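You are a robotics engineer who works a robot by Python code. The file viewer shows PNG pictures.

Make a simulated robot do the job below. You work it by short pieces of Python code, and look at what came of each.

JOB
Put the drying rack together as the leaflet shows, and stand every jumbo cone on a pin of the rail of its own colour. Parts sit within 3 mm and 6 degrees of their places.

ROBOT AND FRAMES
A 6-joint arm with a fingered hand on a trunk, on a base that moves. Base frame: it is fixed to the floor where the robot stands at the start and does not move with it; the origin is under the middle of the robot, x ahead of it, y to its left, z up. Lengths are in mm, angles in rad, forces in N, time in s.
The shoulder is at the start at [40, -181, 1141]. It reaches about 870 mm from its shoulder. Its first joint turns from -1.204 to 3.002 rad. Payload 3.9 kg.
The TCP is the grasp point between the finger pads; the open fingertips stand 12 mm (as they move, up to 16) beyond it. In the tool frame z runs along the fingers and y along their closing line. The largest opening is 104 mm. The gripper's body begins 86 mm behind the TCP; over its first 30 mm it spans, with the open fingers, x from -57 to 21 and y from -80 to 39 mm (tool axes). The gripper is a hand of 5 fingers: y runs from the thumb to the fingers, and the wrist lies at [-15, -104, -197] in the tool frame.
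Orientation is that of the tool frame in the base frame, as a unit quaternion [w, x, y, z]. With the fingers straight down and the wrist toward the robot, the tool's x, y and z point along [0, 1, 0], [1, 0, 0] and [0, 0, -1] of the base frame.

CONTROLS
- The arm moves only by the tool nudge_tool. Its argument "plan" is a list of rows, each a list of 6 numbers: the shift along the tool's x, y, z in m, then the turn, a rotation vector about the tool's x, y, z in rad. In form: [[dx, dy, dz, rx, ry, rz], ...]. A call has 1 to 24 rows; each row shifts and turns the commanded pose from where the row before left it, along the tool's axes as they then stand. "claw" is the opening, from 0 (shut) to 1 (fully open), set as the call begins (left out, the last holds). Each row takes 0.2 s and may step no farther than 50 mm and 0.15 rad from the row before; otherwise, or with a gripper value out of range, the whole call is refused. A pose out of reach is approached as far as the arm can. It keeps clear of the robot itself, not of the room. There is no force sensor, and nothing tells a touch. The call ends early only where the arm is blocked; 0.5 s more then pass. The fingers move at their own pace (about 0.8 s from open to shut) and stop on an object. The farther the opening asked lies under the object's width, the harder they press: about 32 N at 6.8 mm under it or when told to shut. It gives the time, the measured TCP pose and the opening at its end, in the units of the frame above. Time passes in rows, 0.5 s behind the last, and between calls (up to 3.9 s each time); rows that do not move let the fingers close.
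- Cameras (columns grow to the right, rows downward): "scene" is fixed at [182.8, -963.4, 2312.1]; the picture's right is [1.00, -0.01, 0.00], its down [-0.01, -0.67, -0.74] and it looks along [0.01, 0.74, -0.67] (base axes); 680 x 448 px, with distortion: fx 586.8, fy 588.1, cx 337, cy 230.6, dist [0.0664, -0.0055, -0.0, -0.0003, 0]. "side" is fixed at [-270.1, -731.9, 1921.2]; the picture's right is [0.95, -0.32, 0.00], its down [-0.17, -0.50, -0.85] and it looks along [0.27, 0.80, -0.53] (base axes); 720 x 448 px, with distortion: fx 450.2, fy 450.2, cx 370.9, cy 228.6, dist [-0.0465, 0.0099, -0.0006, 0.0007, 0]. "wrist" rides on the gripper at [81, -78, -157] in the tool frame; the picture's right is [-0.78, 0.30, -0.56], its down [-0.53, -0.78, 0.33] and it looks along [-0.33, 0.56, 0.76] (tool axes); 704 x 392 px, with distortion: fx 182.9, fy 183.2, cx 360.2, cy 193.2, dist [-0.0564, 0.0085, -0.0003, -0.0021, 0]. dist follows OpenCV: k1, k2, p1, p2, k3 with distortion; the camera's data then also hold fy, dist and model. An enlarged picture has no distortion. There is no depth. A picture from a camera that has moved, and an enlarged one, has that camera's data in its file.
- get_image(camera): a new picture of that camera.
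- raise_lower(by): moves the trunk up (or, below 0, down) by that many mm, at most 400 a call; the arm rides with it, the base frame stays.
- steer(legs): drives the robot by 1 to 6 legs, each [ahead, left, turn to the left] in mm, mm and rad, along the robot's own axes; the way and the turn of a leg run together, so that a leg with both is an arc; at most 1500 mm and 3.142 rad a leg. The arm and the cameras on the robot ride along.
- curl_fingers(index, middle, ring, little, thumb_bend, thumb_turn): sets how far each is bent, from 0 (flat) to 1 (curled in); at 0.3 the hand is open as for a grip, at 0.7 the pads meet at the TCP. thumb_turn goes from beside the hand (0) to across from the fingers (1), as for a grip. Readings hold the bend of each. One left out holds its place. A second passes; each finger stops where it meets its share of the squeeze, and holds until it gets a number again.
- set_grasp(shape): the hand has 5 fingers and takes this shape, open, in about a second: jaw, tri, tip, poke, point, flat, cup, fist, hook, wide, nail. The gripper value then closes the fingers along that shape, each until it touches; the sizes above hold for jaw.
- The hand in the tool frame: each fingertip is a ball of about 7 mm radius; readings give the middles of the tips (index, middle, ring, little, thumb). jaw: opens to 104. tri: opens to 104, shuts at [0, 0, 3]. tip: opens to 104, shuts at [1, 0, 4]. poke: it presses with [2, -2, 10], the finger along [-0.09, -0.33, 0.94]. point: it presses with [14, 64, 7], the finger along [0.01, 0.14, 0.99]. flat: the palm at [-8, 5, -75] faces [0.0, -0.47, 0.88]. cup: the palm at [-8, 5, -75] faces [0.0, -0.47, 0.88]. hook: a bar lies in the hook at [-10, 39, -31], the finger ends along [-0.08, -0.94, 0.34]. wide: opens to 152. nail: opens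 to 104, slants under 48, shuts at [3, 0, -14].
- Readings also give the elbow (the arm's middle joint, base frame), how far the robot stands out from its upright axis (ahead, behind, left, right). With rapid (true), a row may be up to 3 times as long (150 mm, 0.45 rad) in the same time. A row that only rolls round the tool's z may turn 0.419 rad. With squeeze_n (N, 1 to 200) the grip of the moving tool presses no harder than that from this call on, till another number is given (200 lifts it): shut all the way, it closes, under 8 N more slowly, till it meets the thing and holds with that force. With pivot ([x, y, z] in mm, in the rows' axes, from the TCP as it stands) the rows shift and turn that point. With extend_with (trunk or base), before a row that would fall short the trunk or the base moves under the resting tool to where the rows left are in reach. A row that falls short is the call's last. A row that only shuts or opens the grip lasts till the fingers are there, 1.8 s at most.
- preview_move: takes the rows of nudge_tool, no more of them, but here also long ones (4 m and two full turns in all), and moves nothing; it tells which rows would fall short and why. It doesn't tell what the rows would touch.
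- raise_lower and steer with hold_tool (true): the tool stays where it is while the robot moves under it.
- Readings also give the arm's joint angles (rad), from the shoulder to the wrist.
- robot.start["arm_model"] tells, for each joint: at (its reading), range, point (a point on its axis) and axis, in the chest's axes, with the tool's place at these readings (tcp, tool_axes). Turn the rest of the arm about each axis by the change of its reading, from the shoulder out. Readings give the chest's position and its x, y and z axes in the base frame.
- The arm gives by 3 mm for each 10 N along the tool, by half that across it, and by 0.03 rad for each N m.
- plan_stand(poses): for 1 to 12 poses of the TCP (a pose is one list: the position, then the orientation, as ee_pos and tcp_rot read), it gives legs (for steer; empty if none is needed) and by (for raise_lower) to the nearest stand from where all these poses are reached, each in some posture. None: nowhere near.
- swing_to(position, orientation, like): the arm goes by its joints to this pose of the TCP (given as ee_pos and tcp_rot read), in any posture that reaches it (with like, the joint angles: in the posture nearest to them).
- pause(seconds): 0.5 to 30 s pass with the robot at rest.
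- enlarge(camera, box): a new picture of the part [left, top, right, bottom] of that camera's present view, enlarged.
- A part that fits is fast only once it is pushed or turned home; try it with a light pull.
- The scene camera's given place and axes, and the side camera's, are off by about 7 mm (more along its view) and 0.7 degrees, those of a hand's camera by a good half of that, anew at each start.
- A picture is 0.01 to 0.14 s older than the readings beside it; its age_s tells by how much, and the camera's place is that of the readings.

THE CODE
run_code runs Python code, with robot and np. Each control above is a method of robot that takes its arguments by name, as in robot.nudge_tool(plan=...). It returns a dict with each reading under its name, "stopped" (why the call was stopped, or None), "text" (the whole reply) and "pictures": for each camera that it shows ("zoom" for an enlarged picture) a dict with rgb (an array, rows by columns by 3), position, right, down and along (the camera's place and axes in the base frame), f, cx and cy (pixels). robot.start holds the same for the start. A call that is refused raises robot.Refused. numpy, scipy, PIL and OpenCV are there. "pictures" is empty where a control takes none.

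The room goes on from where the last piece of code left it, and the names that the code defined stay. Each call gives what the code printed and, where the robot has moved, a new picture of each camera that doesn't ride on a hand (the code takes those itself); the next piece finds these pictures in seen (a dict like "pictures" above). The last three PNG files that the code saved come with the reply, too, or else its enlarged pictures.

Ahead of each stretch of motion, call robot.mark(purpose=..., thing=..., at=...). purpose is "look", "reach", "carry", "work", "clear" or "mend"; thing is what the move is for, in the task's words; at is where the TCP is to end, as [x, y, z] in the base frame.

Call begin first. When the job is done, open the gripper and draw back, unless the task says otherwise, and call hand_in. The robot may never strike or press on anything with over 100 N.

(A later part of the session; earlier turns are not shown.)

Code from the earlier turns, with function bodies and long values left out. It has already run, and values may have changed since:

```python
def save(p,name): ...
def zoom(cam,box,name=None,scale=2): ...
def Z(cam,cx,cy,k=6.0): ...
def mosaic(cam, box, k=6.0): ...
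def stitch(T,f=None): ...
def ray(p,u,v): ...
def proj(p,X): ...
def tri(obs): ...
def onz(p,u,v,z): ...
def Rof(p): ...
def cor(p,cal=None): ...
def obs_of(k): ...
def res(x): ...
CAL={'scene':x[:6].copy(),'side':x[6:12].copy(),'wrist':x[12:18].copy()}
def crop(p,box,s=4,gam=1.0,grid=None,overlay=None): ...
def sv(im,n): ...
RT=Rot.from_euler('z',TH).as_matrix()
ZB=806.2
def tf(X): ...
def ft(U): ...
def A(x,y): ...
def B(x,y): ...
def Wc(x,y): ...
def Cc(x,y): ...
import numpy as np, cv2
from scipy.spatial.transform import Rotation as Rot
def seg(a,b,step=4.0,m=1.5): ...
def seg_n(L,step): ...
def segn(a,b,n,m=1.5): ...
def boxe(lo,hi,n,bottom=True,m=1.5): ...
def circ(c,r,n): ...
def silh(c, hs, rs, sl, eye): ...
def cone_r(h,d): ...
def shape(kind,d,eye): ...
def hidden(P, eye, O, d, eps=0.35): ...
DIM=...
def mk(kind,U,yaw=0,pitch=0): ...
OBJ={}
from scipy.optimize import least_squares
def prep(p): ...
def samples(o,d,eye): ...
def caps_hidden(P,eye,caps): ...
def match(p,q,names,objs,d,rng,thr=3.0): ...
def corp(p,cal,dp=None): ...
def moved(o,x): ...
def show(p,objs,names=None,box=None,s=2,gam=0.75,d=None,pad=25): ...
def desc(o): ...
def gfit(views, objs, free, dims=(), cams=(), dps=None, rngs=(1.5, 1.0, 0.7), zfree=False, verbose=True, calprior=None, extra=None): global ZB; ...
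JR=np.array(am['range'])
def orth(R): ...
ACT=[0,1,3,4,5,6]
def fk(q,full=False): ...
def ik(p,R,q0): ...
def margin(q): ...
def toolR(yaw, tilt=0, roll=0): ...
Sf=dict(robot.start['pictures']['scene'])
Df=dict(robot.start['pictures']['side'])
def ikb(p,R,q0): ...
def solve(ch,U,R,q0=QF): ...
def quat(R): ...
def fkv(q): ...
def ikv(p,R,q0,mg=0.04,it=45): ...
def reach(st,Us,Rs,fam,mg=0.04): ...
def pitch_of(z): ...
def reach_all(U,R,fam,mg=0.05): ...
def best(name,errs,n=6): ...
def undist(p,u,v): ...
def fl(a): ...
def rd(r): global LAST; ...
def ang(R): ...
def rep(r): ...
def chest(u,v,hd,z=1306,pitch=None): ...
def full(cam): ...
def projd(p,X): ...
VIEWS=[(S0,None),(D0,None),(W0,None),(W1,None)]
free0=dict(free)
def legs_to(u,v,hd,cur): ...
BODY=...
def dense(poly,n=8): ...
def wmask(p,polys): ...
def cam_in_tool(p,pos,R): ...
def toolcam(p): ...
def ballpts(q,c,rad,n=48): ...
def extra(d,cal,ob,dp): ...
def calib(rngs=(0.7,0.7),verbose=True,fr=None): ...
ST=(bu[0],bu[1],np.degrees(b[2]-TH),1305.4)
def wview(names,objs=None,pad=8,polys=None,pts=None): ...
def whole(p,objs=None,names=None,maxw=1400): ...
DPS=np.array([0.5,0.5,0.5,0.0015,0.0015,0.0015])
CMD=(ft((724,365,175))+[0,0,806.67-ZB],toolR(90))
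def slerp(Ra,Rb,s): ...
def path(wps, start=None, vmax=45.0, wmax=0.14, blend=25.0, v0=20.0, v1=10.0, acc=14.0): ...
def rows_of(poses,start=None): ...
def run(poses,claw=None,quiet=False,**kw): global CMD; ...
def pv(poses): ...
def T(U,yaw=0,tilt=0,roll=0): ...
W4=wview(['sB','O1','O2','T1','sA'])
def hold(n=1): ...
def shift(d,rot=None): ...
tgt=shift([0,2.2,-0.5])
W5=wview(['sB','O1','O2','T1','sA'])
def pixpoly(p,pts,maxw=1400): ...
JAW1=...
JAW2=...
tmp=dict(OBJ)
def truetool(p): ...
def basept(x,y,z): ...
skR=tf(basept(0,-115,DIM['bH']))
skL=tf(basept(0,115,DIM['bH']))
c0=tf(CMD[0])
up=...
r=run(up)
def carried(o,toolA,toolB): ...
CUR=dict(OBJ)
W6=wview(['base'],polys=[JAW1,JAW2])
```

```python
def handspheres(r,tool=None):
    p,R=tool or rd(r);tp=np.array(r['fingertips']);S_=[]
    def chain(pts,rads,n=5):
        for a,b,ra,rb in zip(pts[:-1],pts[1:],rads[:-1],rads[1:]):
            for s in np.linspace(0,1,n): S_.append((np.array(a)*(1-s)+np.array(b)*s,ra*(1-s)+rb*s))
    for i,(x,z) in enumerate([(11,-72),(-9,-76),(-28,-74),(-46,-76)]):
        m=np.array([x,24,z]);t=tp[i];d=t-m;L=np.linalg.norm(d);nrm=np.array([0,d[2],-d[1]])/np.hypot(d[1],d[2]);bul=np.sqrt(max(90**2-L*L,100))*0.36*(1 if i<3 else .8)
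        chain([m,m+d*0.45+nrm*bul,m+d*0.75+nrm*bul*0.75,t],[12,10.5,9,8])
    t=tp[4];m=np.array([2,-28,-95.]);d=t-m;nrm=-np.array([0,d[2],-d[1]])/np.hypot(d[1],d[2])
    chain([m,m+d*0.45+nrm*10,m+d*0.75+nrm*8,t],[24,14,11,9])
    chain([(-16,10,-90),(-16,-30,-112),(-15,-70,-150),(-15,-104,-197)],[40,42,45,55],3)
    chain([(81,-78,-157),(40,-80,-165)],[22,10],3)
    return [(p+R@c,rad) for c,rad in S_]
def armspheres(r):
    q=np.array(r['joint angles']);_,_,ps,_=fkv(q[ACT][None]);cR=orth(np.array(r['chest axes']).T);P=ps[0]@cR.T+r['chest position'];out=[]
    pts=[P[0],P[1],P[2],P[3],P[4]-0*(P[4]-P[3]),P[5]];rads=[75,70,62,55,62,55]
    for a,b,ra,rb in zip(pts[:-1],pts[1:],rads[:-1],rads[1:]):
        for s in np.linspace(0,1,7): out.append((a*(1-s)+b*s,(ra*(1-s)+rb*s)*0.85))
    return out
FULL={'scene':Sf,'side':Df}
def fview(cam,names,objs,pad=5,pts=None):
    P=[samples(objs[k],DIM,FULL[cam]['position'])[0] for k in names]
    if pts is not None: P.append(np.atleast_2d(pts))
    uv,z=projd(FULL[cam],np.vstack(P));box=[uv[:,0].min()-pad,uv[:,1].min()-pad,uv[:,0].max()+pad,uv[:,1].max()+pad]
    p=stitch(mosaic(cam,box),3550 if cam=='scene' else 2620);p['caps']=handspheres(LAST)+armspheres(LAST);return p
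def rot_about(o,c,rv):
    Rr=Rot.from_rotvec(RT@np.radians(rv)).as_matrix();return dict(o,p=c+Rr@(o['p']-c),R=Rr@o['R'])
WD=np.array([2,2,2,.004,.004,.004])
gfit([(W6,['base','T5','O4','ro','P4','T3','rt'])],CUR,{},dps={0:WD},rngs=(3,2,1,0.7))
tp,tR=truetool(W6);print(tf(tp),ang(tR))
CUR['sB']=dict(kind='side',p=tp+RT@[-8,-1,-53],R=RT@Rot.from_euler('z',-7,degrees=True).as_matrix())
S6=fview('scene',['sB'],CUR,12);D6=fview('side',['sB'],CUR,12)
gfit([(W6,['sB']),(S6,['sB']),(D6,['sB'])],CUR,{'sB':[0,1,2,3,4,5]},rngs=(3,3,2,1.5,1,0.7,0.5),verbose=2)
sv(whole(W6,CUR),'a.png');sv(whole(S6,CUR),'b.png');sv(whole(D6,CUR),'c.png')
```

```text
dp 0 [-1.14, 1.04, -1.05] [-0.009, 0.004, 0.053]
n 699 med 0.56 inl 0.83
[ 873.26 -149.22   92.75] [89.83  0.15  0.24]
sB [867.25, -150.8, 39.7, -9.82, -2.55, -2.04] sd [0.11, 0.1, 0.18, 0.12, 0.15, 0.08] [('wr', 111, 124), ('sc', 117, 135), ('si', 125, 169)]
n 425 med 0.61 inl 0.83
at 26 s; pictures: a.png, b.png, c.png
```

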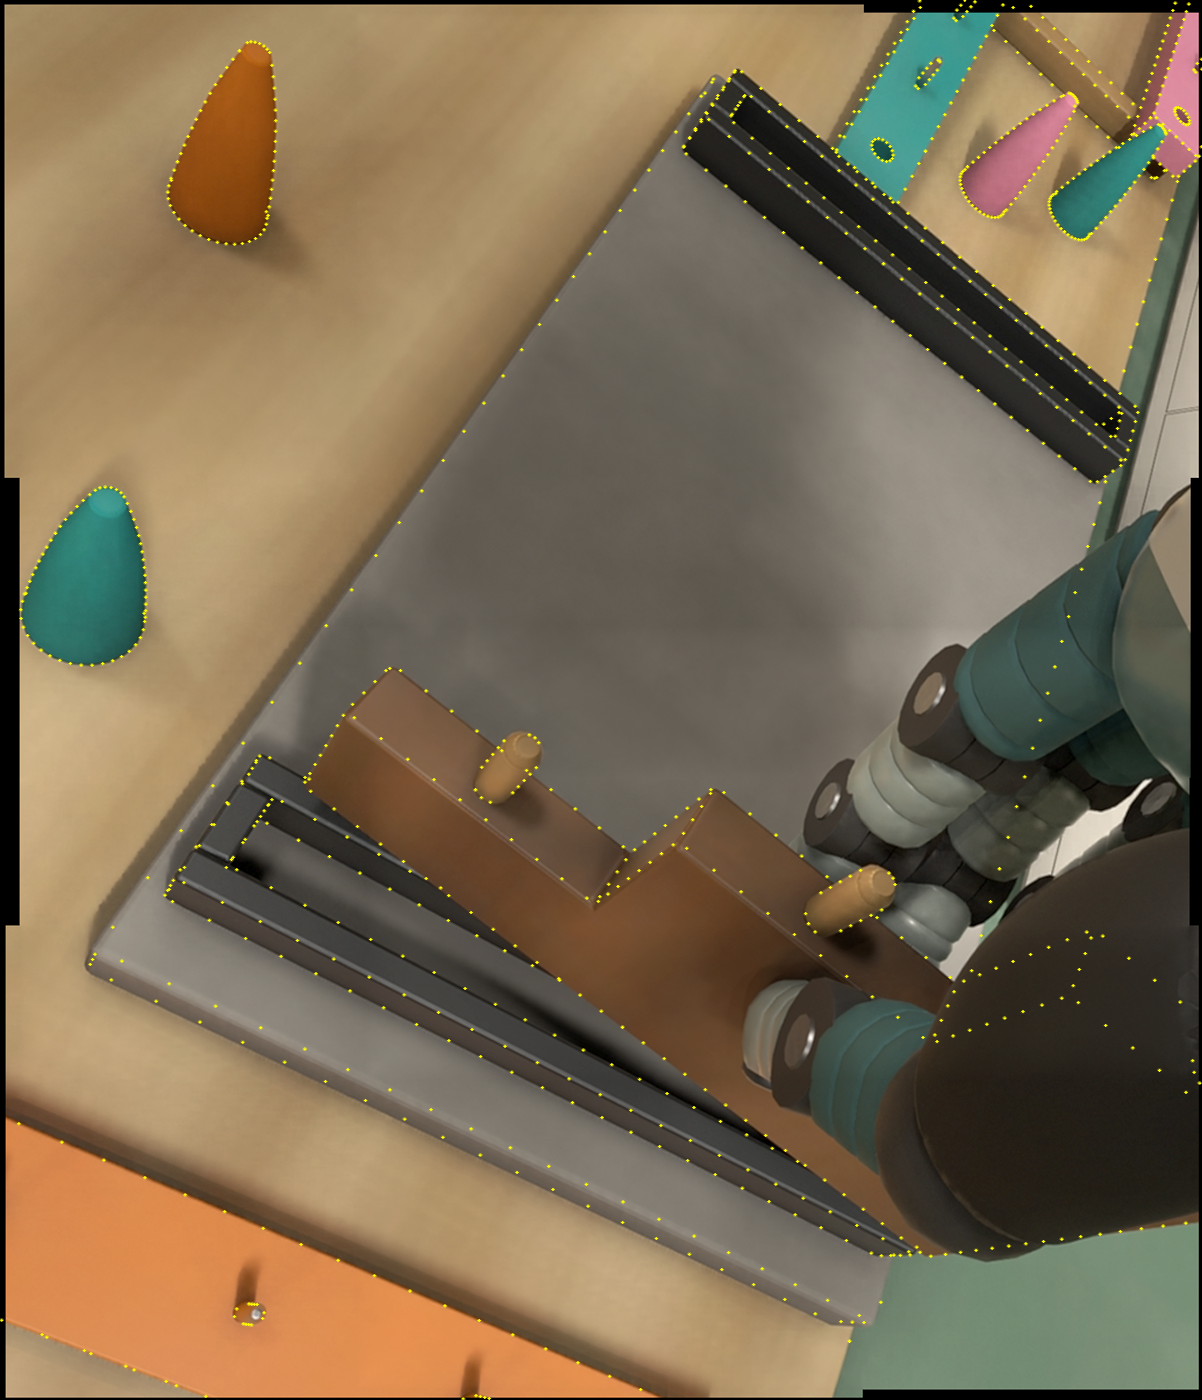

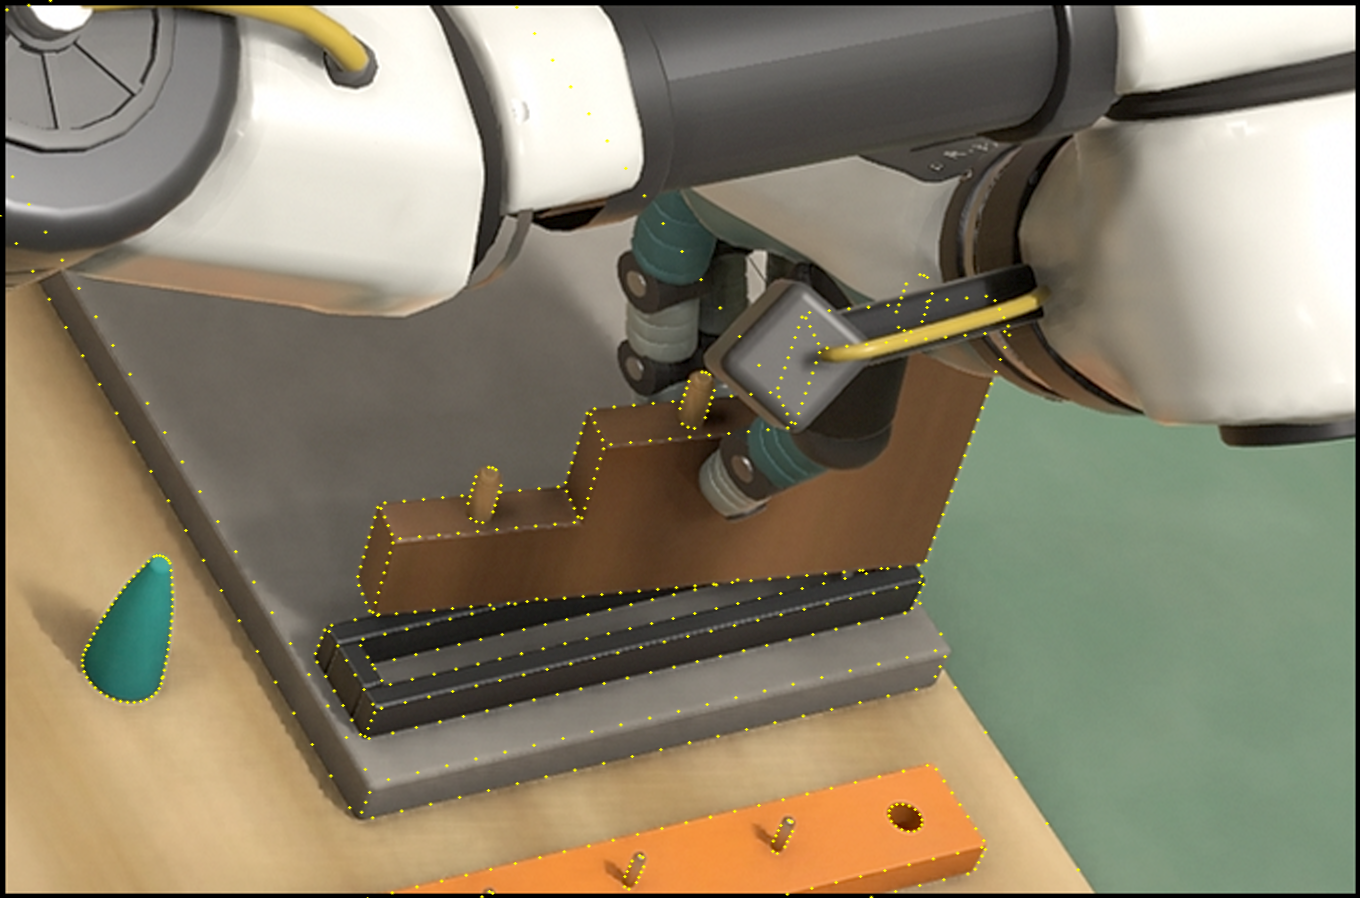

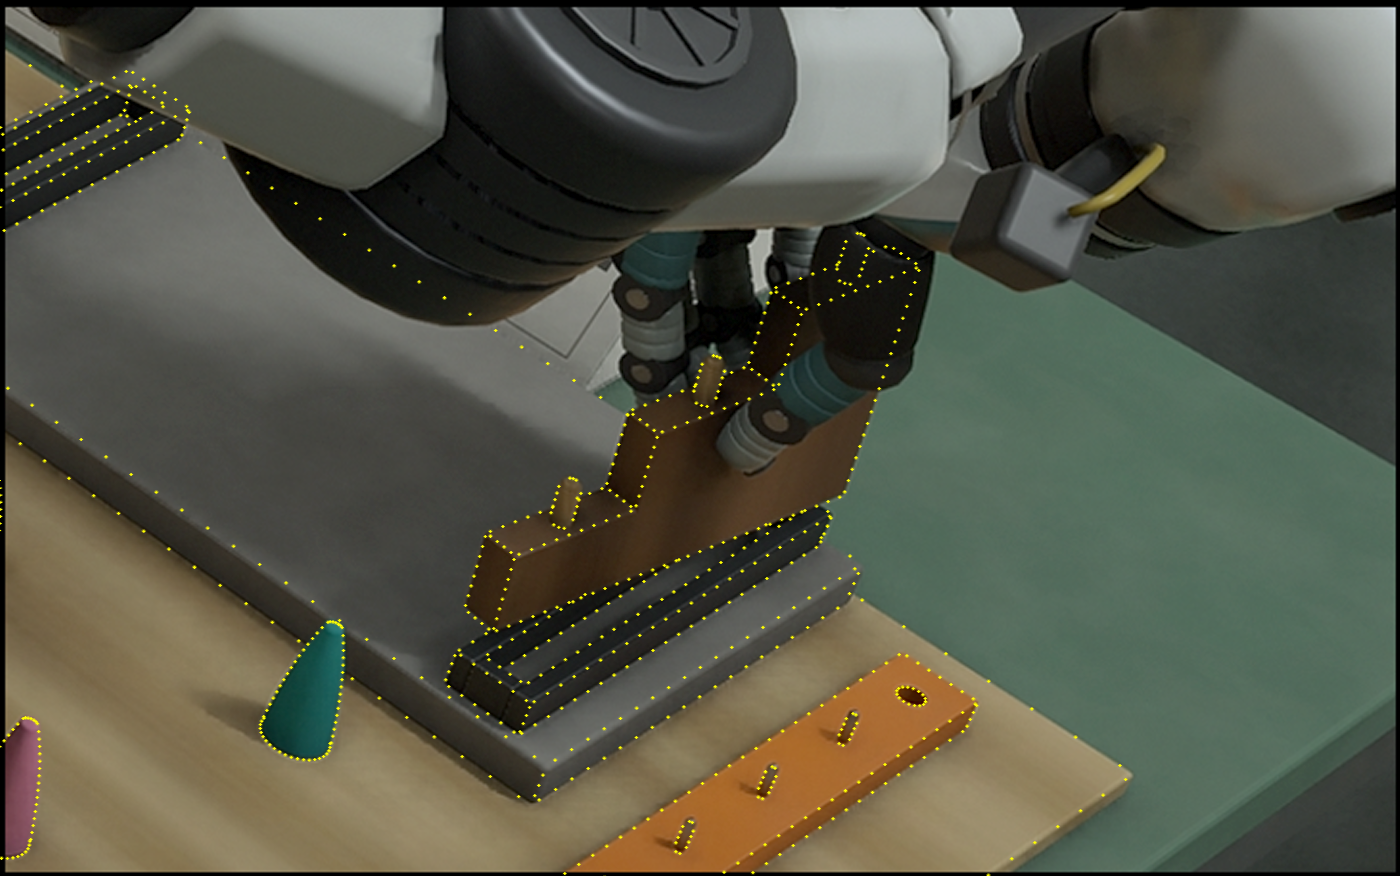

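```python
INIT=list(OBJ);VIEWS=[(v[0],None,INIT) for v in VIEWS]
wmask(W4,[BODY,pixpoly(W4,[(765,560),(810,470),(900,380),(950,315),(1140,232),(1250,560),(960,690),(850,640)]),JAW2,pixpoly(W4,[(690,850),(720,790),(890,820),(960,690),(1300,600),(1300,965),(715,965)])])
VIEWS.append((W4,None,INIT))
OBJ['sB6']=dict(CUR['sB']);pres=[k for k in INIT if k!='sB']+['sB6'];free0['sB6']=[0,1,2,3,4,5]
VIEWS+=[(W6,None,pres),(S6,['sB6'],pres),(D6,['sB6'],pres)]
def calib(rngs=(0.7,0.7),verbose=False,fr=None):
    dps={i:DPS for i,v in enumerate(VIEWS) if v[0]['cam']=='wrist'}
    def ex(d,cal,ob,dp): return extra(d,cal,ob,dp)
    SD=gfit(VIEWS,OBJ,fr or free0,dims=list(DIM),cams=['scene','side','wrist'],dps=dps,zfree=True,rngs=rngs,extra=ex,verbose=verbose)
    print('ZB',round(ZB,2),{k:(CAL[k][:3].round(2).tolist(),np.degrees(CAL[k][3:]).round(2).tolist()) for k in CAL});print({k:round(float(v),2) for k,v in DIM.items()})
    for i in dps: print('  dp',i,VIEWS[i][0]['dp'][:3],np.degrees(VIEWS[i][0]['dp'][3:]))
calib();print(desc(OBJ['base']),desc(OBJ['sB6']))
CUR={k:dict(OBJ[k]) for k in INIT};CUR['sB']=dict(OBJ['sB6'])
def basept(x,y,z): o=CUR['base'];return o['p']+o['R']@[x,y,z]
def correct(o,p_goal,R_goal,gain=1.0):
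    Rr=R_goal@o['R'].T;tp,tR=TOOL
    pn=p_goal+Rr@(tp-o['p']);return (CMD[0]+(pn-tp),Rr@CMD[1])
TOOL=truetool(W6)
tg=correct(CUR['sB'],basept(0,-115,DIM['bH']+DIM['kH']+3),CUR['base']['R']);print(tf(tg[0]),ang(tg[1]))
ps=path([tg],vmax=20,wmax=0.07,v0=10,v1=8,acc=8);print(len(ps),pv(ps)[:300])
```

```text
ZB 807.29 {'scene': ([-2.93, -5.61, -2.55], [-0.01, 0.46, 0.43]), 'side': ([-0.2, -1.18, -5.42], [-0.04, -0.11, -0.0]), 'wrist': ([1.7, 0.29, 1.76], [0.03, -0.59, 0.17])}
{'cH': 44.94, 'cR': 9.81, 'cr': 2.33, 'cb': 1.2, 'cb2': -0.34, 'rL': 259.48, 'rW': 23.72, 'rH': 11.54, 'span': 229.76, 'hr': 3.87, 'pp': 39.98, 'pH': 10.64, 'pr': 1.41, 'sp': 46.03, 'sT': 10.65, 'sL': 137.83, 'sH': 30.54, 'sS': 29.76, 'dH': 15.51, 'dr': 2.96, 'bW': 157.89, 'bL': 278.48, 'bH': 16.54, 'kL': 150.09, 'kW': 24.54, 'kl': 138.45, 'kw': 13.37, 'kH': 12.93, 'wW': 348.99, 'wL': 798.13, 'oL': 150.57, 'oW': 24.81, 'oH': 12.91, 'tL': 138.98, 'tW': 9.76, 'tH': 11.09}
  dp 2 [-0.3  -0.02 -0.34] [ 0.02 -0.13  0.01]
  dp 3 [ 0.07 -0.48  0.65] [-0.05  0.01  0.11]
  dp 4 [ 0.59  0.03 -0.39] [ 0.05  0.01 -0.07]
  dp 5 [-0.18 -0.06  0.6 ] [0.04 0.01 0.02]
  dp 6 [-0.21 -0.6   0.31] [ 0.07  0.02 -0.07]
  dp 7 [-0.39  0.41 -0.73] [-0.04 -0.04  0.02]
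[865.2, -37.04, 0.0, -0.02, 0.0, 0.0] [867.27, -150.16, 39.5, -9.81, -2.57, -2.06]
[ 873.27 -150.22   85.7 ] [99.78  2.46  2.18]
4 every row is in reach
fingertips at the last pose, as now bent (base frame): [[876.0, 57.0, 889.0], [892.0, 61.0, 889.0], [909.0, 65.0, 893.0], [923.0, 69.0, 904.0], [888.0, 39.0, 891.0]]
at 26 s; pictures: scene, side
```

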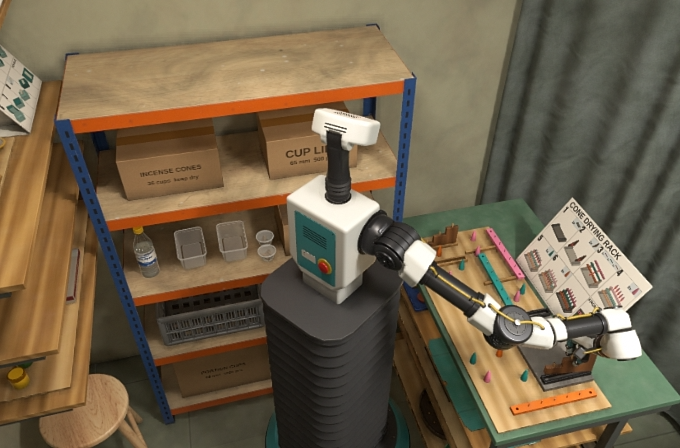

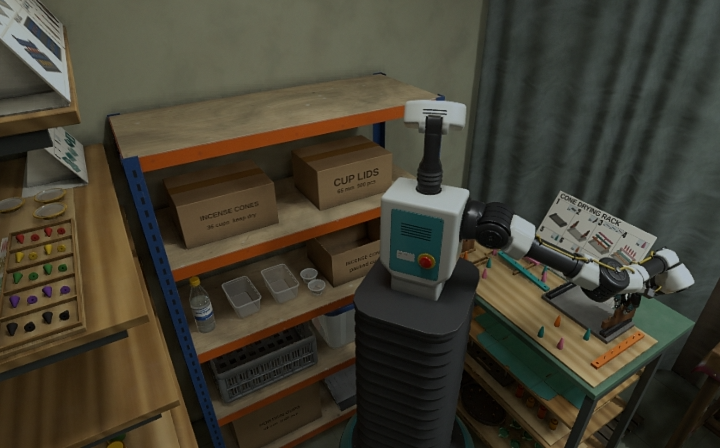

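```python
def measure(held,around,polys,fixed=('scene','side'),dof=(0,1,2,3,4,5),rngs=(2,1.5,1,0.7,0.5),guess=None,save=True,pts=None,statics=None,verbose=2):
    # held: name or None; uses global INH (pose in tool frame) as the first guess
    global TOOL,INH,LW,LF
    wf=full('wrist');t0=truetool(wf)
    if held and guess is None: CUR[held]=dict(kind=CUR[held]['kind'],p=t0[0]+t0[1]@INH[0],R=t0[1]@INH[1])
    W_=wview(around+([held] if held else []),CUR,polys=polys,pts=pts);st=statics or [k for k in CUR if k!=held]
    gfit([(W_,st)],CUR,{},dps={0:WD},rngs=(2.5,1.5,1,0.7),verbose=verbose and 1);TOOL=truetool(W_);LW=W_;LF={}
    if held:
        if guess is None: CUR[held]=dict(kind=CUR[held]['kind'],p=TOOL[0]+TOOL[1]@INH[0],R=TOOL[1]@INH[1])
        for c in fixed: LF[c]=fview(c,[held],CUR,8)
        gfit([(W_,[held])]+[(p,[held]) for p in LF.values()],CUR,{held:list(dof)},rngs=rngs,verbose=verbose)
        INH=(TOOL[1].T@(CUR[held]['p']-TOOL[0]),TOOL[1].T@CUR[held]['R'])
    if verbose: print('tool',tf(TOOL[0]),ang(TOOL[1]),'vs cmd',RT.T@(TOOL[0]-CMD[0]),'inhand',INH[0] if held else '')
    if save:
        sv(whole(W_,CUR,maxw=1200),'a.png')
        for p,n in zip(LF.values(),('b.png','c.png')): sv(whole(p,CUR,maxw=1100),n)
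INH=(TOOL[1].T@(CUR['sB']['p']-TOOL[0]),TOOL[1].T@CUR['sB']['R'])
r=run(ps);print(r['fingertips'])
measure('sB',['T5','O4'],[JAW1,JAW2],pts=[basept(-80,-140,0),basept(0,115,20)]);print('goal',tf(basept(0,-115,DIM['bH'])))
```

```text
t 27.7 U [ 875.81 -151.29   86.91] [97.37  1.92  1.63] err [ 2.54 -1.07  1.21] [-0.45 -0.62 -2.44] w 1.7
[[5.9, 9.0, 5.3], [-11.5, 7.5, 3.9], [-27.8, 4.3, 0.8], [-42.3, 2.2, -13.0], [0.2, -12.1, 2.5]]
dp 0 [-0.46, -0.1, 0.05] [0.094, -0.057, -0.041]
n 1053 med 0.51 inl 0.89
sB [869.33, -152.07, 34.26, -2.78, -1.29, -0.46] sd [0.11, 0.1, 0.18, 0.1, 0.16, 0.07] [('wr', 123, 131), ('sc', 120, 142), ('si', 120, 158)]
n 427 med 0.66 inl 0.85
tool [ 875.62 -151.05   86.98] [97.46  1.83  1.61] vs cmd [ 2.35 -0.82  1.29] inhand [ 4.89 -1.89 52.85]
goal [ 865.15 -152.04   16.54]
at 28 s; pictures: scene, side, a.png, b.png, c.png
```

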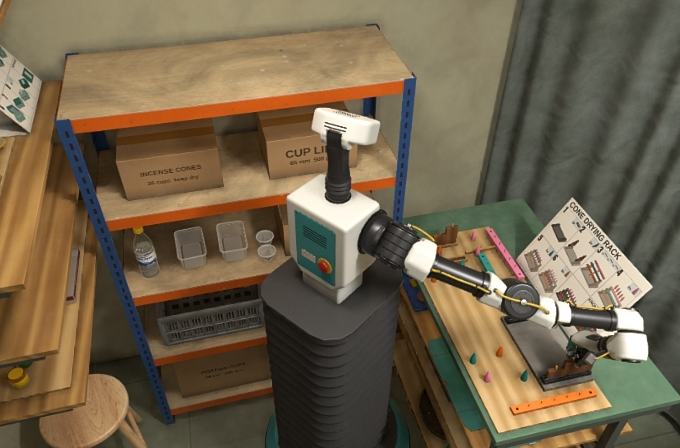

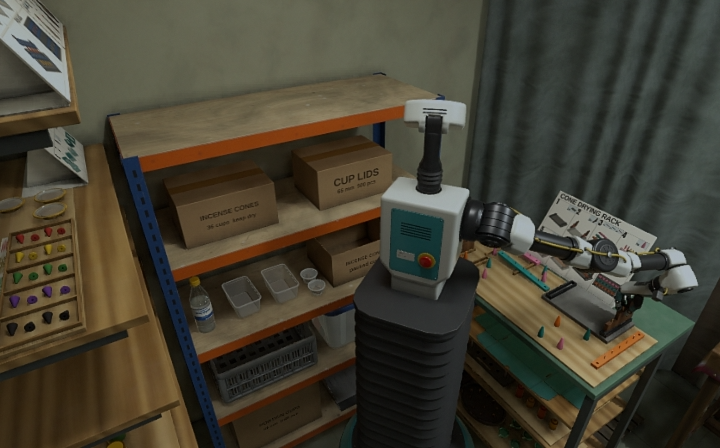

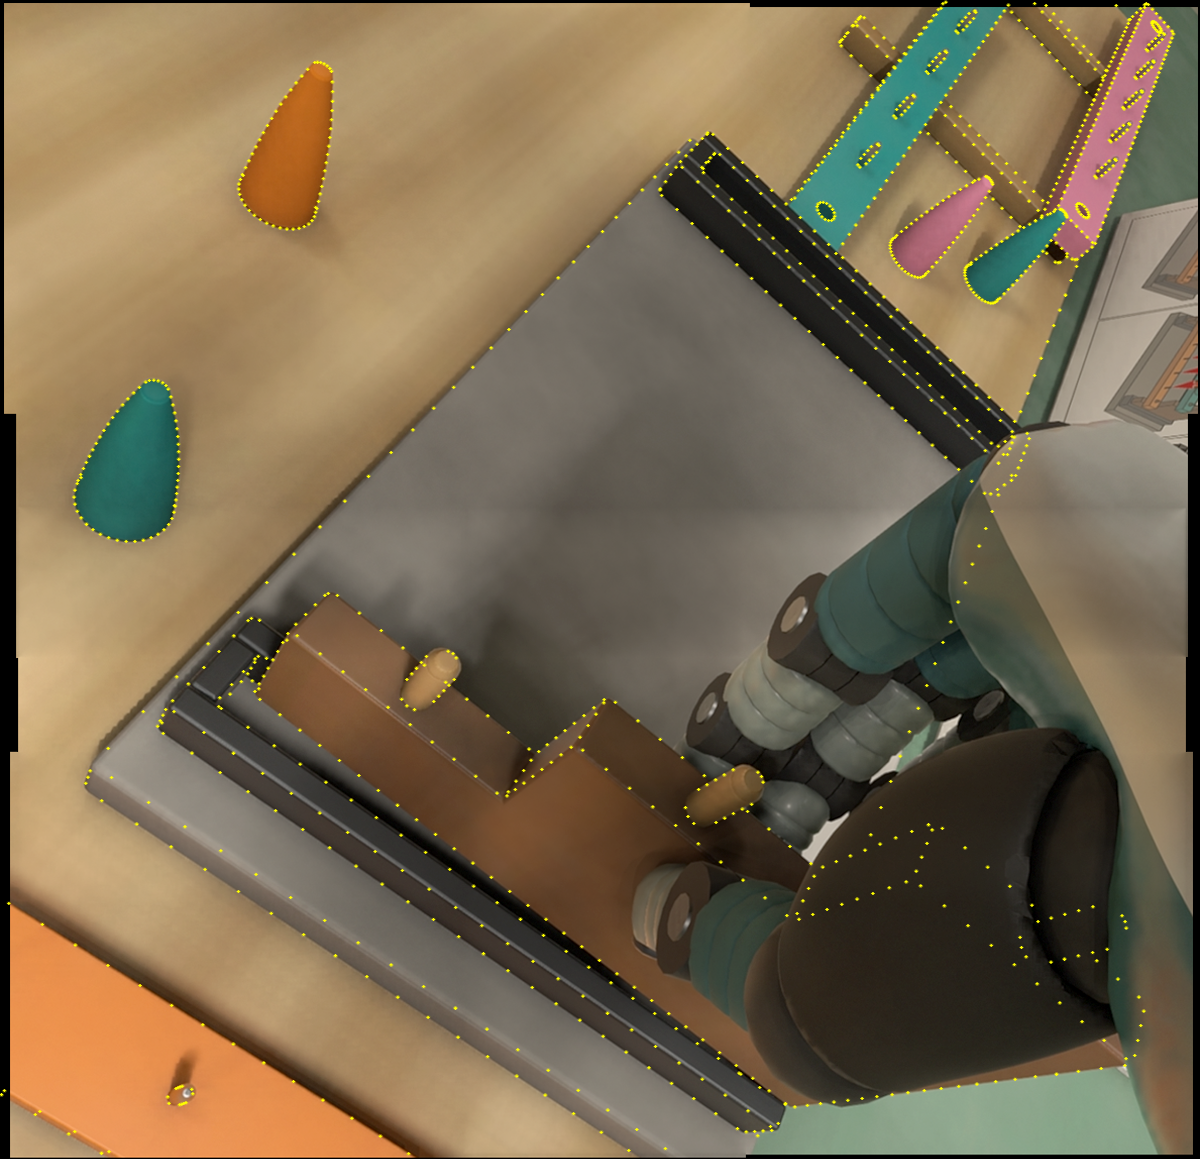

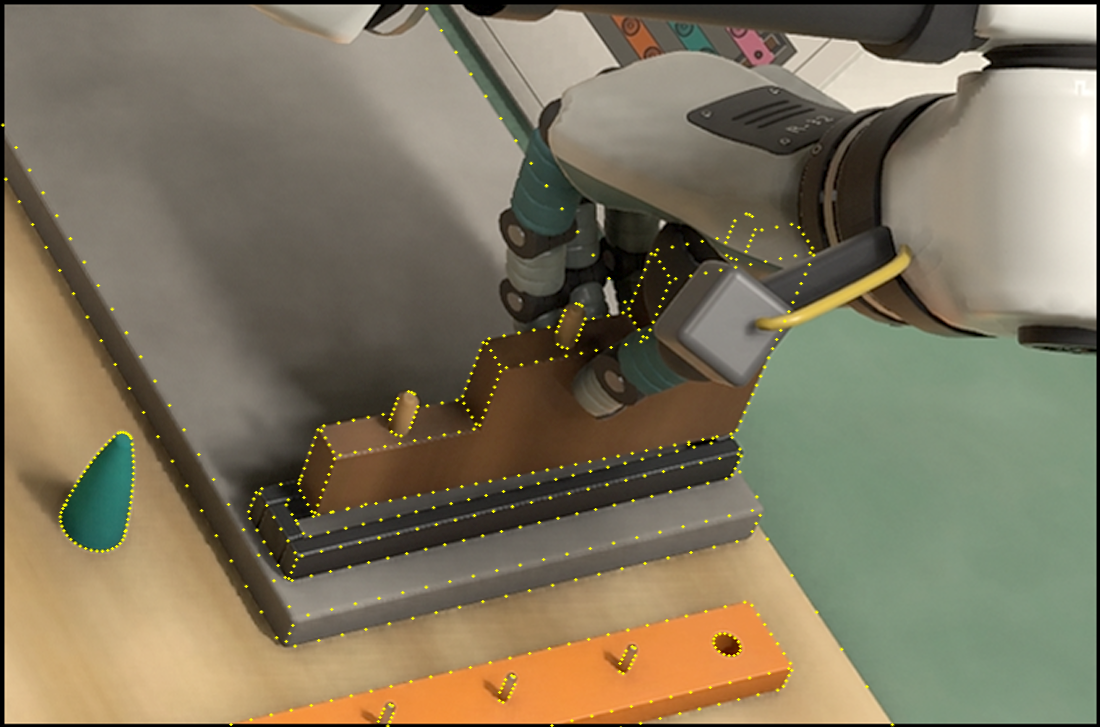

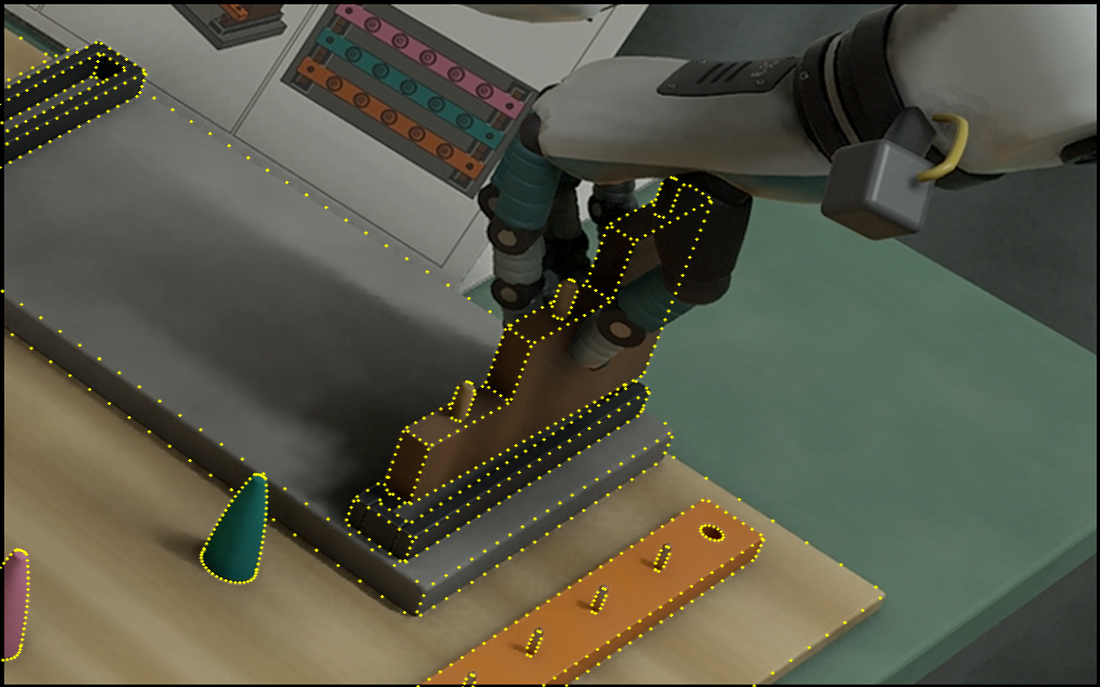

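```python
print(r['text'])
for z in (1306,1280,1250):
    q,e,_=reach(ST[:3]+(z,),[tf(CMD[0]),tf(CMD[0])-[0,0,20]],[CMD[1]]*2,'F',0.0);print(z,q,e)
```

```text
time: 27.7
ee_pos: [887.4, 49.6, 894.2]
tcp_rot: [-0.017, -0.177, 0.984, 0.014]
grip_width: 1.7
shape: jaw
bend: [0.68, 0.7, 0.71, 0.72, 0.66, 1.0]
fingertips: [[5.9, 9.0, 5.3], [-11.5, 7.5, 3.9], [-27.8, 4.3, 0.8], [-42.3, 2.2, -13.0], [0.2, -12.1, 2.5]]
joint angles: [0.733, 0.977, 0.0, 0.394, 1.288, -1.728, -1.951]
elbow: [650.9, 37.6, 1190.1]
joints allow a turn about the tool's z of: [0.0, 0.0]
trunk travel left (down, up): [-409.0, 48.0]
robot x, y, heading: [209.9, 223.3, 0.843]
stands out: [390.0, 312.0, 293.0, 790.0]
chest position: [193.0, 199.4, 1307.6]
chest axes: [[0.6656, 0.7463, -0.0071], [-0.7462, 0.6657, 0.0047], [0.0082, 0.0021, 1.0]]
1306 [[ 0.72  0.97  0.4   1.29 -1.75 -1.97]
 [ 0.44  0.99  0.7   1.53 -1.73 -1.83]] [ 7.87 37.61]
1280 [[ 0.65  1.02  0.54  1.41 -1.79 -1.88]
 [ 0.7   0.98  0.44  1.33 -1.76 -1.95]] [0.   3.99]
1250 [[ 0.46  1.13  0.79  1.64 -1.77 -1.73]
 [ 0.53  1.08  0.69  1.55 -1.77 -1.8 ]] [0. 0.]
at 28 s; pictures: none, as the robot has not moved
```

```python
chk={'now':(tf(CMD[0])-[0,0,22],(100,2.4,2.2)),'sA':([724,477,52],(90,0,0)),'sA100':([724,477,52],(99,0,0)),'sAh':([724,477,125],(90,0,0)),'skL':([873,80,66],(100,2,2)),'rp':([929,371,22],(0,0,0)),'rp10':([929,371,22],(10,0,0)),'rph':([929,371,70],(0,0,0)),'rt':([837,245,22],(0,0,0)),'kp':([911,-37,125],(0,0,0)),'kp10':([911,-37,125],(10,0,0)),'kt':([865,-37,95],(0,0,0)),'ko':([819,-37,65],(0,0,0)),'ko10':([819,-37,65],(10,0,0)),'ro':([795,-214,11],(90,0,0)),'ro10':([795,-214,11],(100,0,0))}
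for dh,z in [(0,1265),(0,1245),(0,1225),(-4,1265),(-4,1245)]:
    q,e,_=reach((ST[0],ST[1],ST[2]+dh,z),[v[0] for v in chk.values()],[toolR(*v[1]) for v in chk.values()],'F',0.01)
    print(dh,z,' '.join(f"{k}:{ee:.0f}/{np.minimum(qq-JR[ACT,0],JR[ACT,1]-qq).min():.2f}" for k,qq,ee in zip(chk,q,e)))
```

```text
0 1265 now:0/0.22 sA:0/0.11 sA100:0/0.14 sAh:0/0.08 skL:0/0.41 rp:0/0.30 rp10:0/0.32 rph:0/0.29 rt:0/0.37 kp:9/0.66 kp10:10/0.70 kt:45/0.53 ko:60/0.29 ko10:138/0.28 ro:0/0.58 ro10:0/0.57
0 1245 now:0/0.23 sA:0/0.10 sA100:0/0.13 sAh:0/0.07 skL:0/0.40 rp:0/0.29 rp10:0/0.32 rph:0/0.29 rt:0/0.36 kp:51/0.61 kp10:68/0.61 kt:73/0.47 ko:140/0.34 ko10:126/0.33 ro:0/0.36 ro10:0/0.63
0 1225 now:0/0.25 sA:0/0.09 sA100:0/0.12 sAh:0/0.06 skL:0/0.40 rp:0/0.29 rp10:0/0.31 rph:0/0.28 rt:0/0.36 kp:78/0.56 kp10:81/0.57 kt:126/0.38 ko:190/0.24 ko10:144/0.35 ro:18/0.01 ro10:0/0.42
-4 1265 now:4/0.21 sA:0/0.04 sA100:0/0.07 sAh:0/0.01 skL:0/0.32 rp:0/0.24 rp10:0/0.26 rph:0/0.22 rt:0/0.29 kp:0/0.72 kp10:0/0.72 kt:0/0.58 ko:0/0.49 ko10:14/0.51 ro:0/0.66 ro10:0/0.47
-4 1245 now:0/0.17 sA:0/0.03 sA100:0/0.06 sAh:8/0.01 skL:0/0.30 rp:0/0.23 rp10:0/0.25 rph:0/0.22 rt:0/0.28 kp:0/0.67 kp10:0/0.68 kt:0/0.53 ko:28/0.43 ko10:69/0.42 ro:0/0.71 ro10:0/0.51
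at 28 s; pictures: none, as the robot has not moved
```

```python
r=robot.raise_lower(by=-50,hold_tool=True);rep(r)
measure('sB',['T5','O4'],[JAW1,JAW2],pts=[basept(-80,-140,0),basept(0,115,20)],save=False);print('goal',tf(basept(0,-115,DIM['bH'])))
```

```text
t 29.6 U [ 875.72 -150.35   87.31] yaw/tilt/roll [97.37  1.81  1.65] w 1.7 stop None
  q [1.122, 0.969, 0.0, 0.016, 0.951, -1.707, -2.121] chest [195.5, 202.8, 1281.2] [0.6656, 0.7462, -0.0162] base [209.9, 223.3, 0.843]
dp 0 [0.07, -1.69, 0.83] [-0.058, -0.007, -0.061]
n 1046 med 0.48 inl 0.89
sB [869.44, -151.51, 34.99, -2.18, -0.97, -0.46] sd [0.11, 0.1, 0.19, 0.1, 0.16, 0.07] [('wr', 120, 129), ('sc', 118, 143), ('si', 102, 138)]
n 407 med 0.69 inl 0.84
tool [ 875.84 -150.35   87.85] [97.43  1.77  1.63] vs cmd [ 2.56 -0.13  2.16] inhand [ 4.98 -1.95 52.99]
goal [ 865.15 -152.04   16.54]
at 30 s; pictures: scene, side, 149_zoom.png, 150_zoom.png, 151_zoom.png
```

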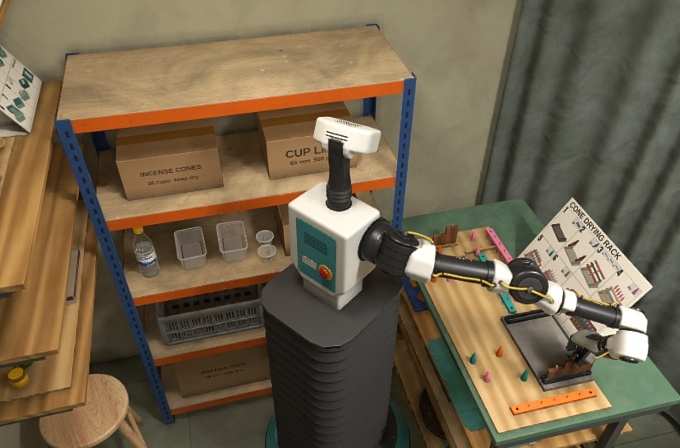

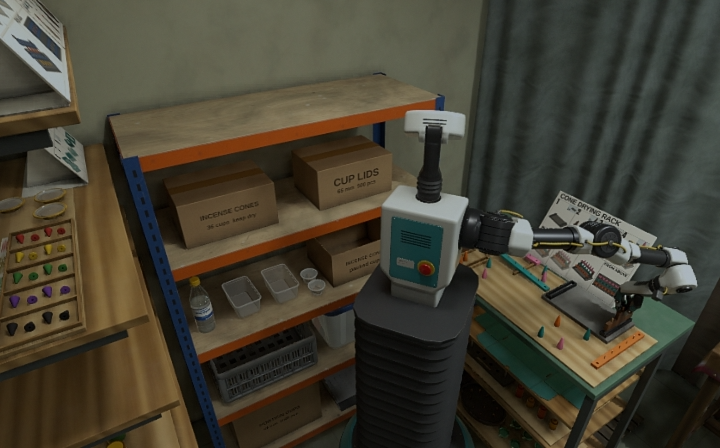

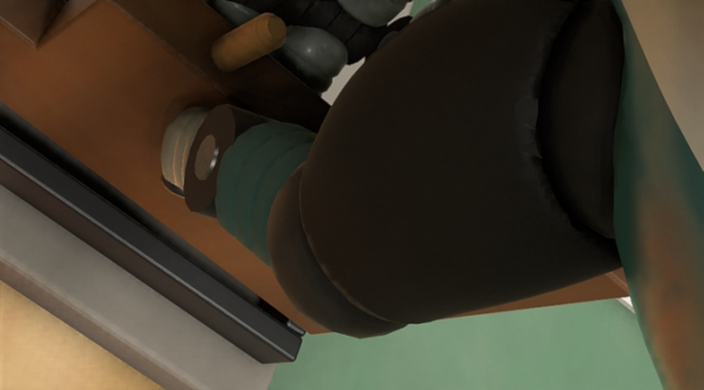

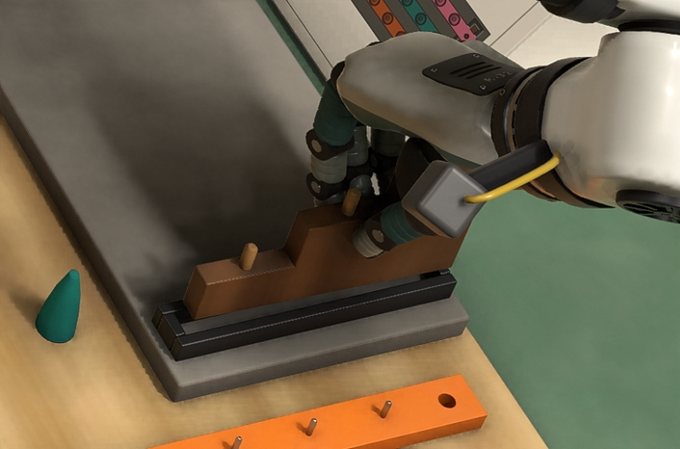

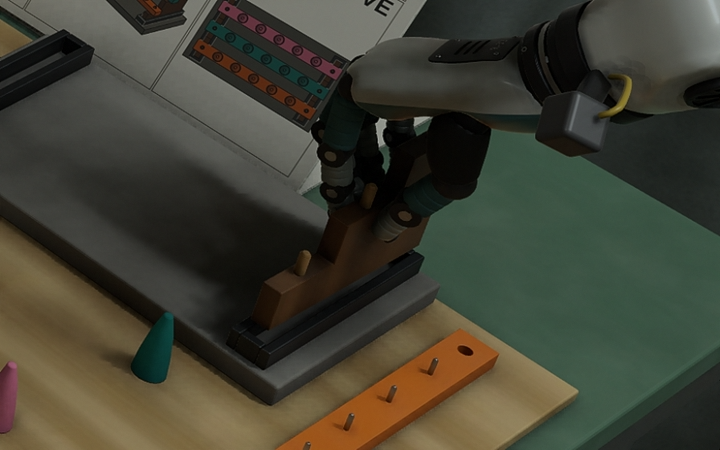

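```python
print(r['text'])
def chest_now(r=None):
    r=r or LAST;return np.array(r['chest position']),orth(np.array(r['chest axes']).T)
def iknow(poses,seed,mg=0.0):
    cp,cR=chest_now();return ikv(np.array([(p-cp)@cR for p,R in poses]),np.array([cR.T@R for p,R in poses]),seed,mg,it=80)
qa=np.array(r['joint angles'])[ACT];cp,cR=chest_now();pp,RR,_,_=fkv(qa[None]);print('fk',tf(cR@pp[0]+cp),ang(cR@RR[0]))
for dz,yaw in [(0,97.4),(15,97.4),(25,99.6),(40,99.6)]:
    tg=(TOOL[0]+RT@[-3,0,dz],toolR(yaw,2.2,2.4));q,e,_=iknow([tg],np.array([0.3,1.1,0.95,1.7,-1.6,-1.7]))
    s=np.linspace(0,1,7)[:,None];pp,RR,_,_=fkv(qa+(q[0]-qa)*s);print(dz,q,e);print(tf(pp@cR.T+cp).round(0).tolist(),[ang(cR@x).round(0).tolist() for x in RR[2:5]])
print(pv(path([(TOOL[0]+RT@[-4,0,-20],toolR(99.6,2.2,2.4))],start=TOOL)))
```

```text
time: 29.6
ee_pos: [887.1, 50.5, 894.6]
tcp_rot: [-0.017, -0.177, 0.984, 0.013]
grip_width: 1.7
shape: jaw
bend: [0.68, 0.7, 0.71, 0.72, 0.66, 1.0]
fingertips: [[5.9, 9.0, 5.3], [-11.5, 7.5, 3.9], [-27.1, 3.8, -0.8], [-42.3, 2.2, -13.0], [0.2, -12.1, 2.5]]
joint angles: [1.122, 0.969, 0.0, 0.016, 0.951, -1.707, -2.121]
elbow: [674.6, 66.3, 1224.1]
out of reach, approached as far as the arm can: row 1
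trunk travel left (down, up): [-382.0, 75.0]
robot x, y, heading: [209.9, 223.3, 0.843]
stands out: [392.0, 312.0, 293.0, 788.0]
chest position: [195.5, 202.8, 1281.2]
chest axes: [[0.6656, 0.7462, -0.0162], [-0.7462, 0.6657, 0.0047], [0.0143, 0.0089, 0.9999]]
fk [ 874.07 -148.25   91.13] [97.42  1.63  1.59]
0 [[ 0.52  1.06  0.67  1.52 -1.75 -1.78]] [0.]
[[874.0, -148.0, 91.0], [881.0, -158.0, 89.0], [886.0, -164.0, 89.0], [888.0, -167.0, 89.0], [887.0, -165.0, 89.0], [882.0, -160.0, 89.0], [873.0, -150.0, 88.0]] [[95.0, 1.0, 0.0], [94.0, 1.0, 0.0], [95.0, 1.0, 0.0]]
15 [[ 0.47  1.1   0.75  1.6  -1.74 -1.72]] [0.]
[[874.0, -148.0, 91.0], [883.0, -161.0, 91.0], [889.0, -170.0, 93.0], [891.0, -173.0, 96.0], [890.0, -170.0, 99.0], [884.0, -163.0, 101.0], [873.0, -150.0, 103.0]] [[94.0, 1.0, -0.0], [94.0, 0.0, -1.0], [94.0, 1.0, -0.0]]
25 [[ 0.5   1.1   0.75  1.57 -1.79 -1.74]] [0.]
[[874.0, -148.0, 91.0], [882.0, -161.0, 93.0], [888.0, -168.0, 97.0], [891.0, -171.0, 101.0], [890.0, -169.0, 106.0], [884.0, -162.0, 110.0], [873.0, -150.0, 113.0]] [[95.0, 1.0, -0.0], [95.0, 1.0, -0.0], [96.0, 1.0, -0.0]]
40 [[ 0.46  1.14  0.81  1.63 -1.79 -1.7 ]] [0.]
[[874.0, -148.0, 91.0], [884.0, -163.0, 95.0], [891.0, -173.0, 101.0], [894.0, -176.0, 109.0], [892.0, -173.0, 116.0], [886.0, -164.0, 123.0], [873.0, -150.0, 128.0]] [[94.0, 1.0, -1.0], [94.0, 1.0, -1.0], [95.0, 1.0, -1.0]]
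every row is in reach
fingertips at the last pose, as now bent (base frame): [[875.0, 58.0, 873.0], [892.0, 62.0, 873.0], [907.0, 64.0, 877.0], [923.0, 67.0, 889.0], [887.0, 40.0, 875.0]]
at 30 s; pictures: scene, side
```

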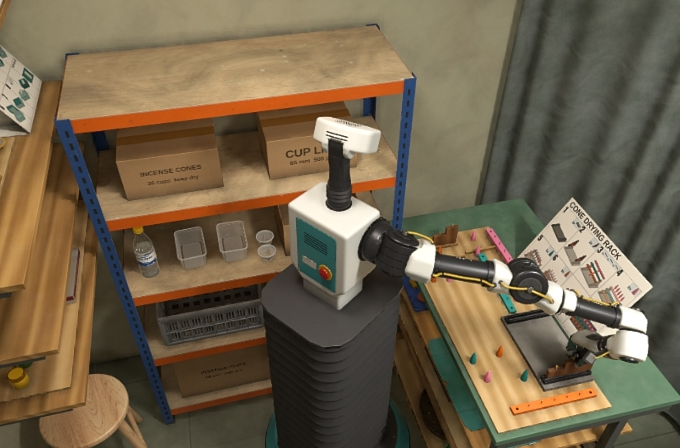

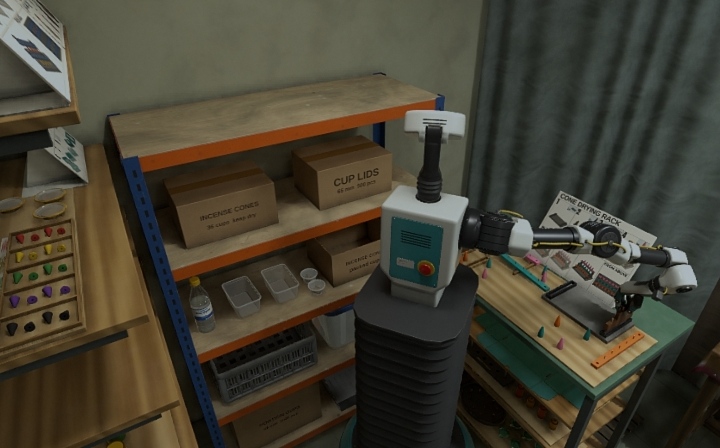

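```python
robot.mark(purpose='mend',thing='side of the rack',at=fl(ft(skR+[5,2,80])))
Rg=CUR['base']['R']@INH[1].T;pg=basept(0,-115,DIM['bH']+DIM['kH']+42)-Rg@INH[0];print(tf(pg),ang(Rg))
q,e,_=iknow([(pg,Rg)],np.array([0.3,1.1,0.95,1.7,-1.6,-1.7]));like=np.zeros(7);like[ACT]=q[0];print(like,e)
r=robot.swing_to(position=fl(pg),orientation=quat(Rg),like=fl(like));rep(r);CMD=(pg,Rg)
if r['joint angles'][3]>0.6:
    robot.mark(purpose='carry',thing='side of the rack',at=fl(ft(skR+[5,2,53])))
    r=robot.raise_lower(by=-32);rep(r);CMD=(pg-[0,0,32],Rg)
measure('sB',['T5','O4'],[JAW1,JAW2],pts=[basept(-80,-140,0),basept(0,115,20)]);print('goal',tf(basept(0,-115,DIM['bH'])))
```

```text
[ 872.4  -151.07  124.22] [99.56  2.38  2.51]
[ 0.47  1.13  0.    0.78  1.62 -1.79 -1.71] [0.]
Traceback (most recent call last):
  File "code41", line 5, in <module>
    r=robot.swing_to(position=fl(pg),orientation=quat(Rg),like=fl(like));rep(r);CMD=(pg,Rg)
Refused: it found no way there; nothing moved
at 30 s; pictures: scene, side
```

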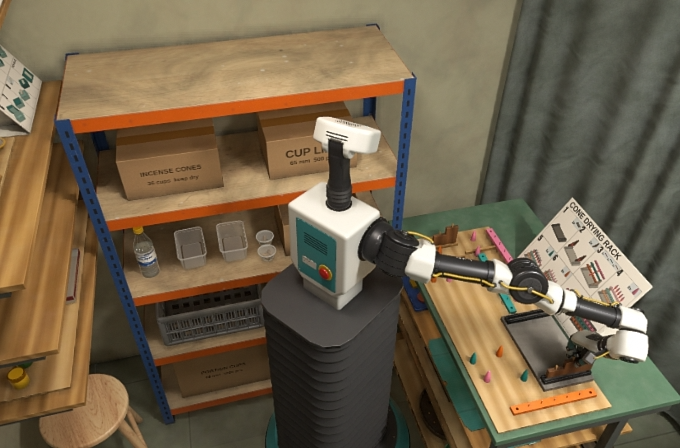

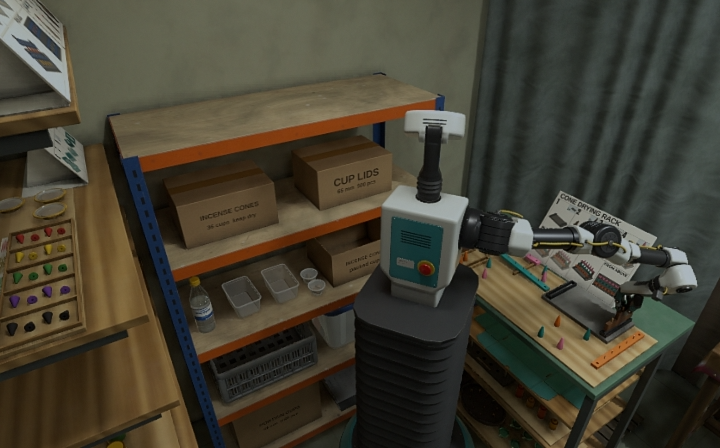

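```python
def ikrel(poses,dzc=0,seed=None):
    # IK corrected by the present model error; dzc: trunk change
    r=LAST;qa=np.array(r['joint angles'])[ACT];cp,cR=chest_now();pp,RR,_,_=fkv(qa[None]);dp=cR@pp[0]+cp-TOOL[0];dR=cR@RR[0]@TOOL[1].T
    cp=cp+cR@[-0.173*dzc,0,0]+[0,0,dzc];cR=cR@Rot.from_euler('y',-0.00066*dzc).as_matrix()
    out=[];q=qa if seed is None else seed
    for p,R in poses:
        def f(x):
            pp,RR,_,_=fkv(x[None]);return np.r_[pp[0]-(p+dp-cp)@cR,200*Rot.from_matrix(RR[0]@(cR.T@dR@R).T).as_rotvec()]
        s=least_squares(f,np.clip(q,JR[ACT,0]-0.019,JR[ACT,1]),bounds=(JR[ACT,0]-0.02,JR[ACT,1]+0.02));q=s.x;out.append(np.r_[q,np.linalg.norm(s.fun)])
    return np.array(out)
def goal_tool(p,R): Rg=R@INH[1].T;return (p-Rg@INH[0],Rg)
G=[goal_tool(basept(0,-115,DIM['bH']+h),CUR['base']['R']) for h in (16,12,8,4,0,-4)]
for dzc in (0,-8,-14): print(dzc);print(ikrel(G,dzc))
```

```text
0
[[ 1.03  0.97  0.12  1.03 -1.77 -2.1   0.  ]
 [ 0.99  0.97  0.15  1.06 -1.77 -2.08  0.  ]
 [ 0.95  0.97  0.19  1.09 -1.77 -2.07  0.  ]
 [ 0.9   0.97  0.24  1.14 -1.77 -2.05  0.  ]
 [ 0.83  0.97  0.3   1.2  -1.77 -2.02  0.  ]
 [ 0.75  0.98  0.39  1.28 -1.77 -1.97  0.45]]
-8
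[[ 1.11  0.97  0.05  0.96 -1.76 -2.12  0.  ]
 [ 1.08  0.97  0.08  0.99 -1.76 -2.12  0.  ]
 [ 1.04  0.97  0.1   1.01 -1.76 -2.11  0.  ]
 [ 1.01  0.97  0.13  1.05 -1.76 -2.09  0.  ]
 [ 0.97  0.97  0.17  1.08 -1.77 -2.08  0.  ]
 [ 0.93  0.97  0.21  1.12 -1.77 -2.06  0.  ]]
-14
[[ 1.16  0.98  0.01  0.92 -1.76 -2.14  0.21]
 [ 1.13  0.97  0.03  0.94 -1.76 -2.13  0.  ]
 [ 1.1   0.97  0.05  0.97 -1.76 -2.13  0.  ]
 [ 1.07  0.97  0.08  0.99 -1.76 -2.12  0.  ]
 [ 1.04  0.97  0.11  1.02 -1.76 -2.11  0.  ]
 [ 1.    0.97  0.14  1.05 -1.76 -2.1   0.  ]]
at 30 s; pictures: none, as the robot has not moved
```

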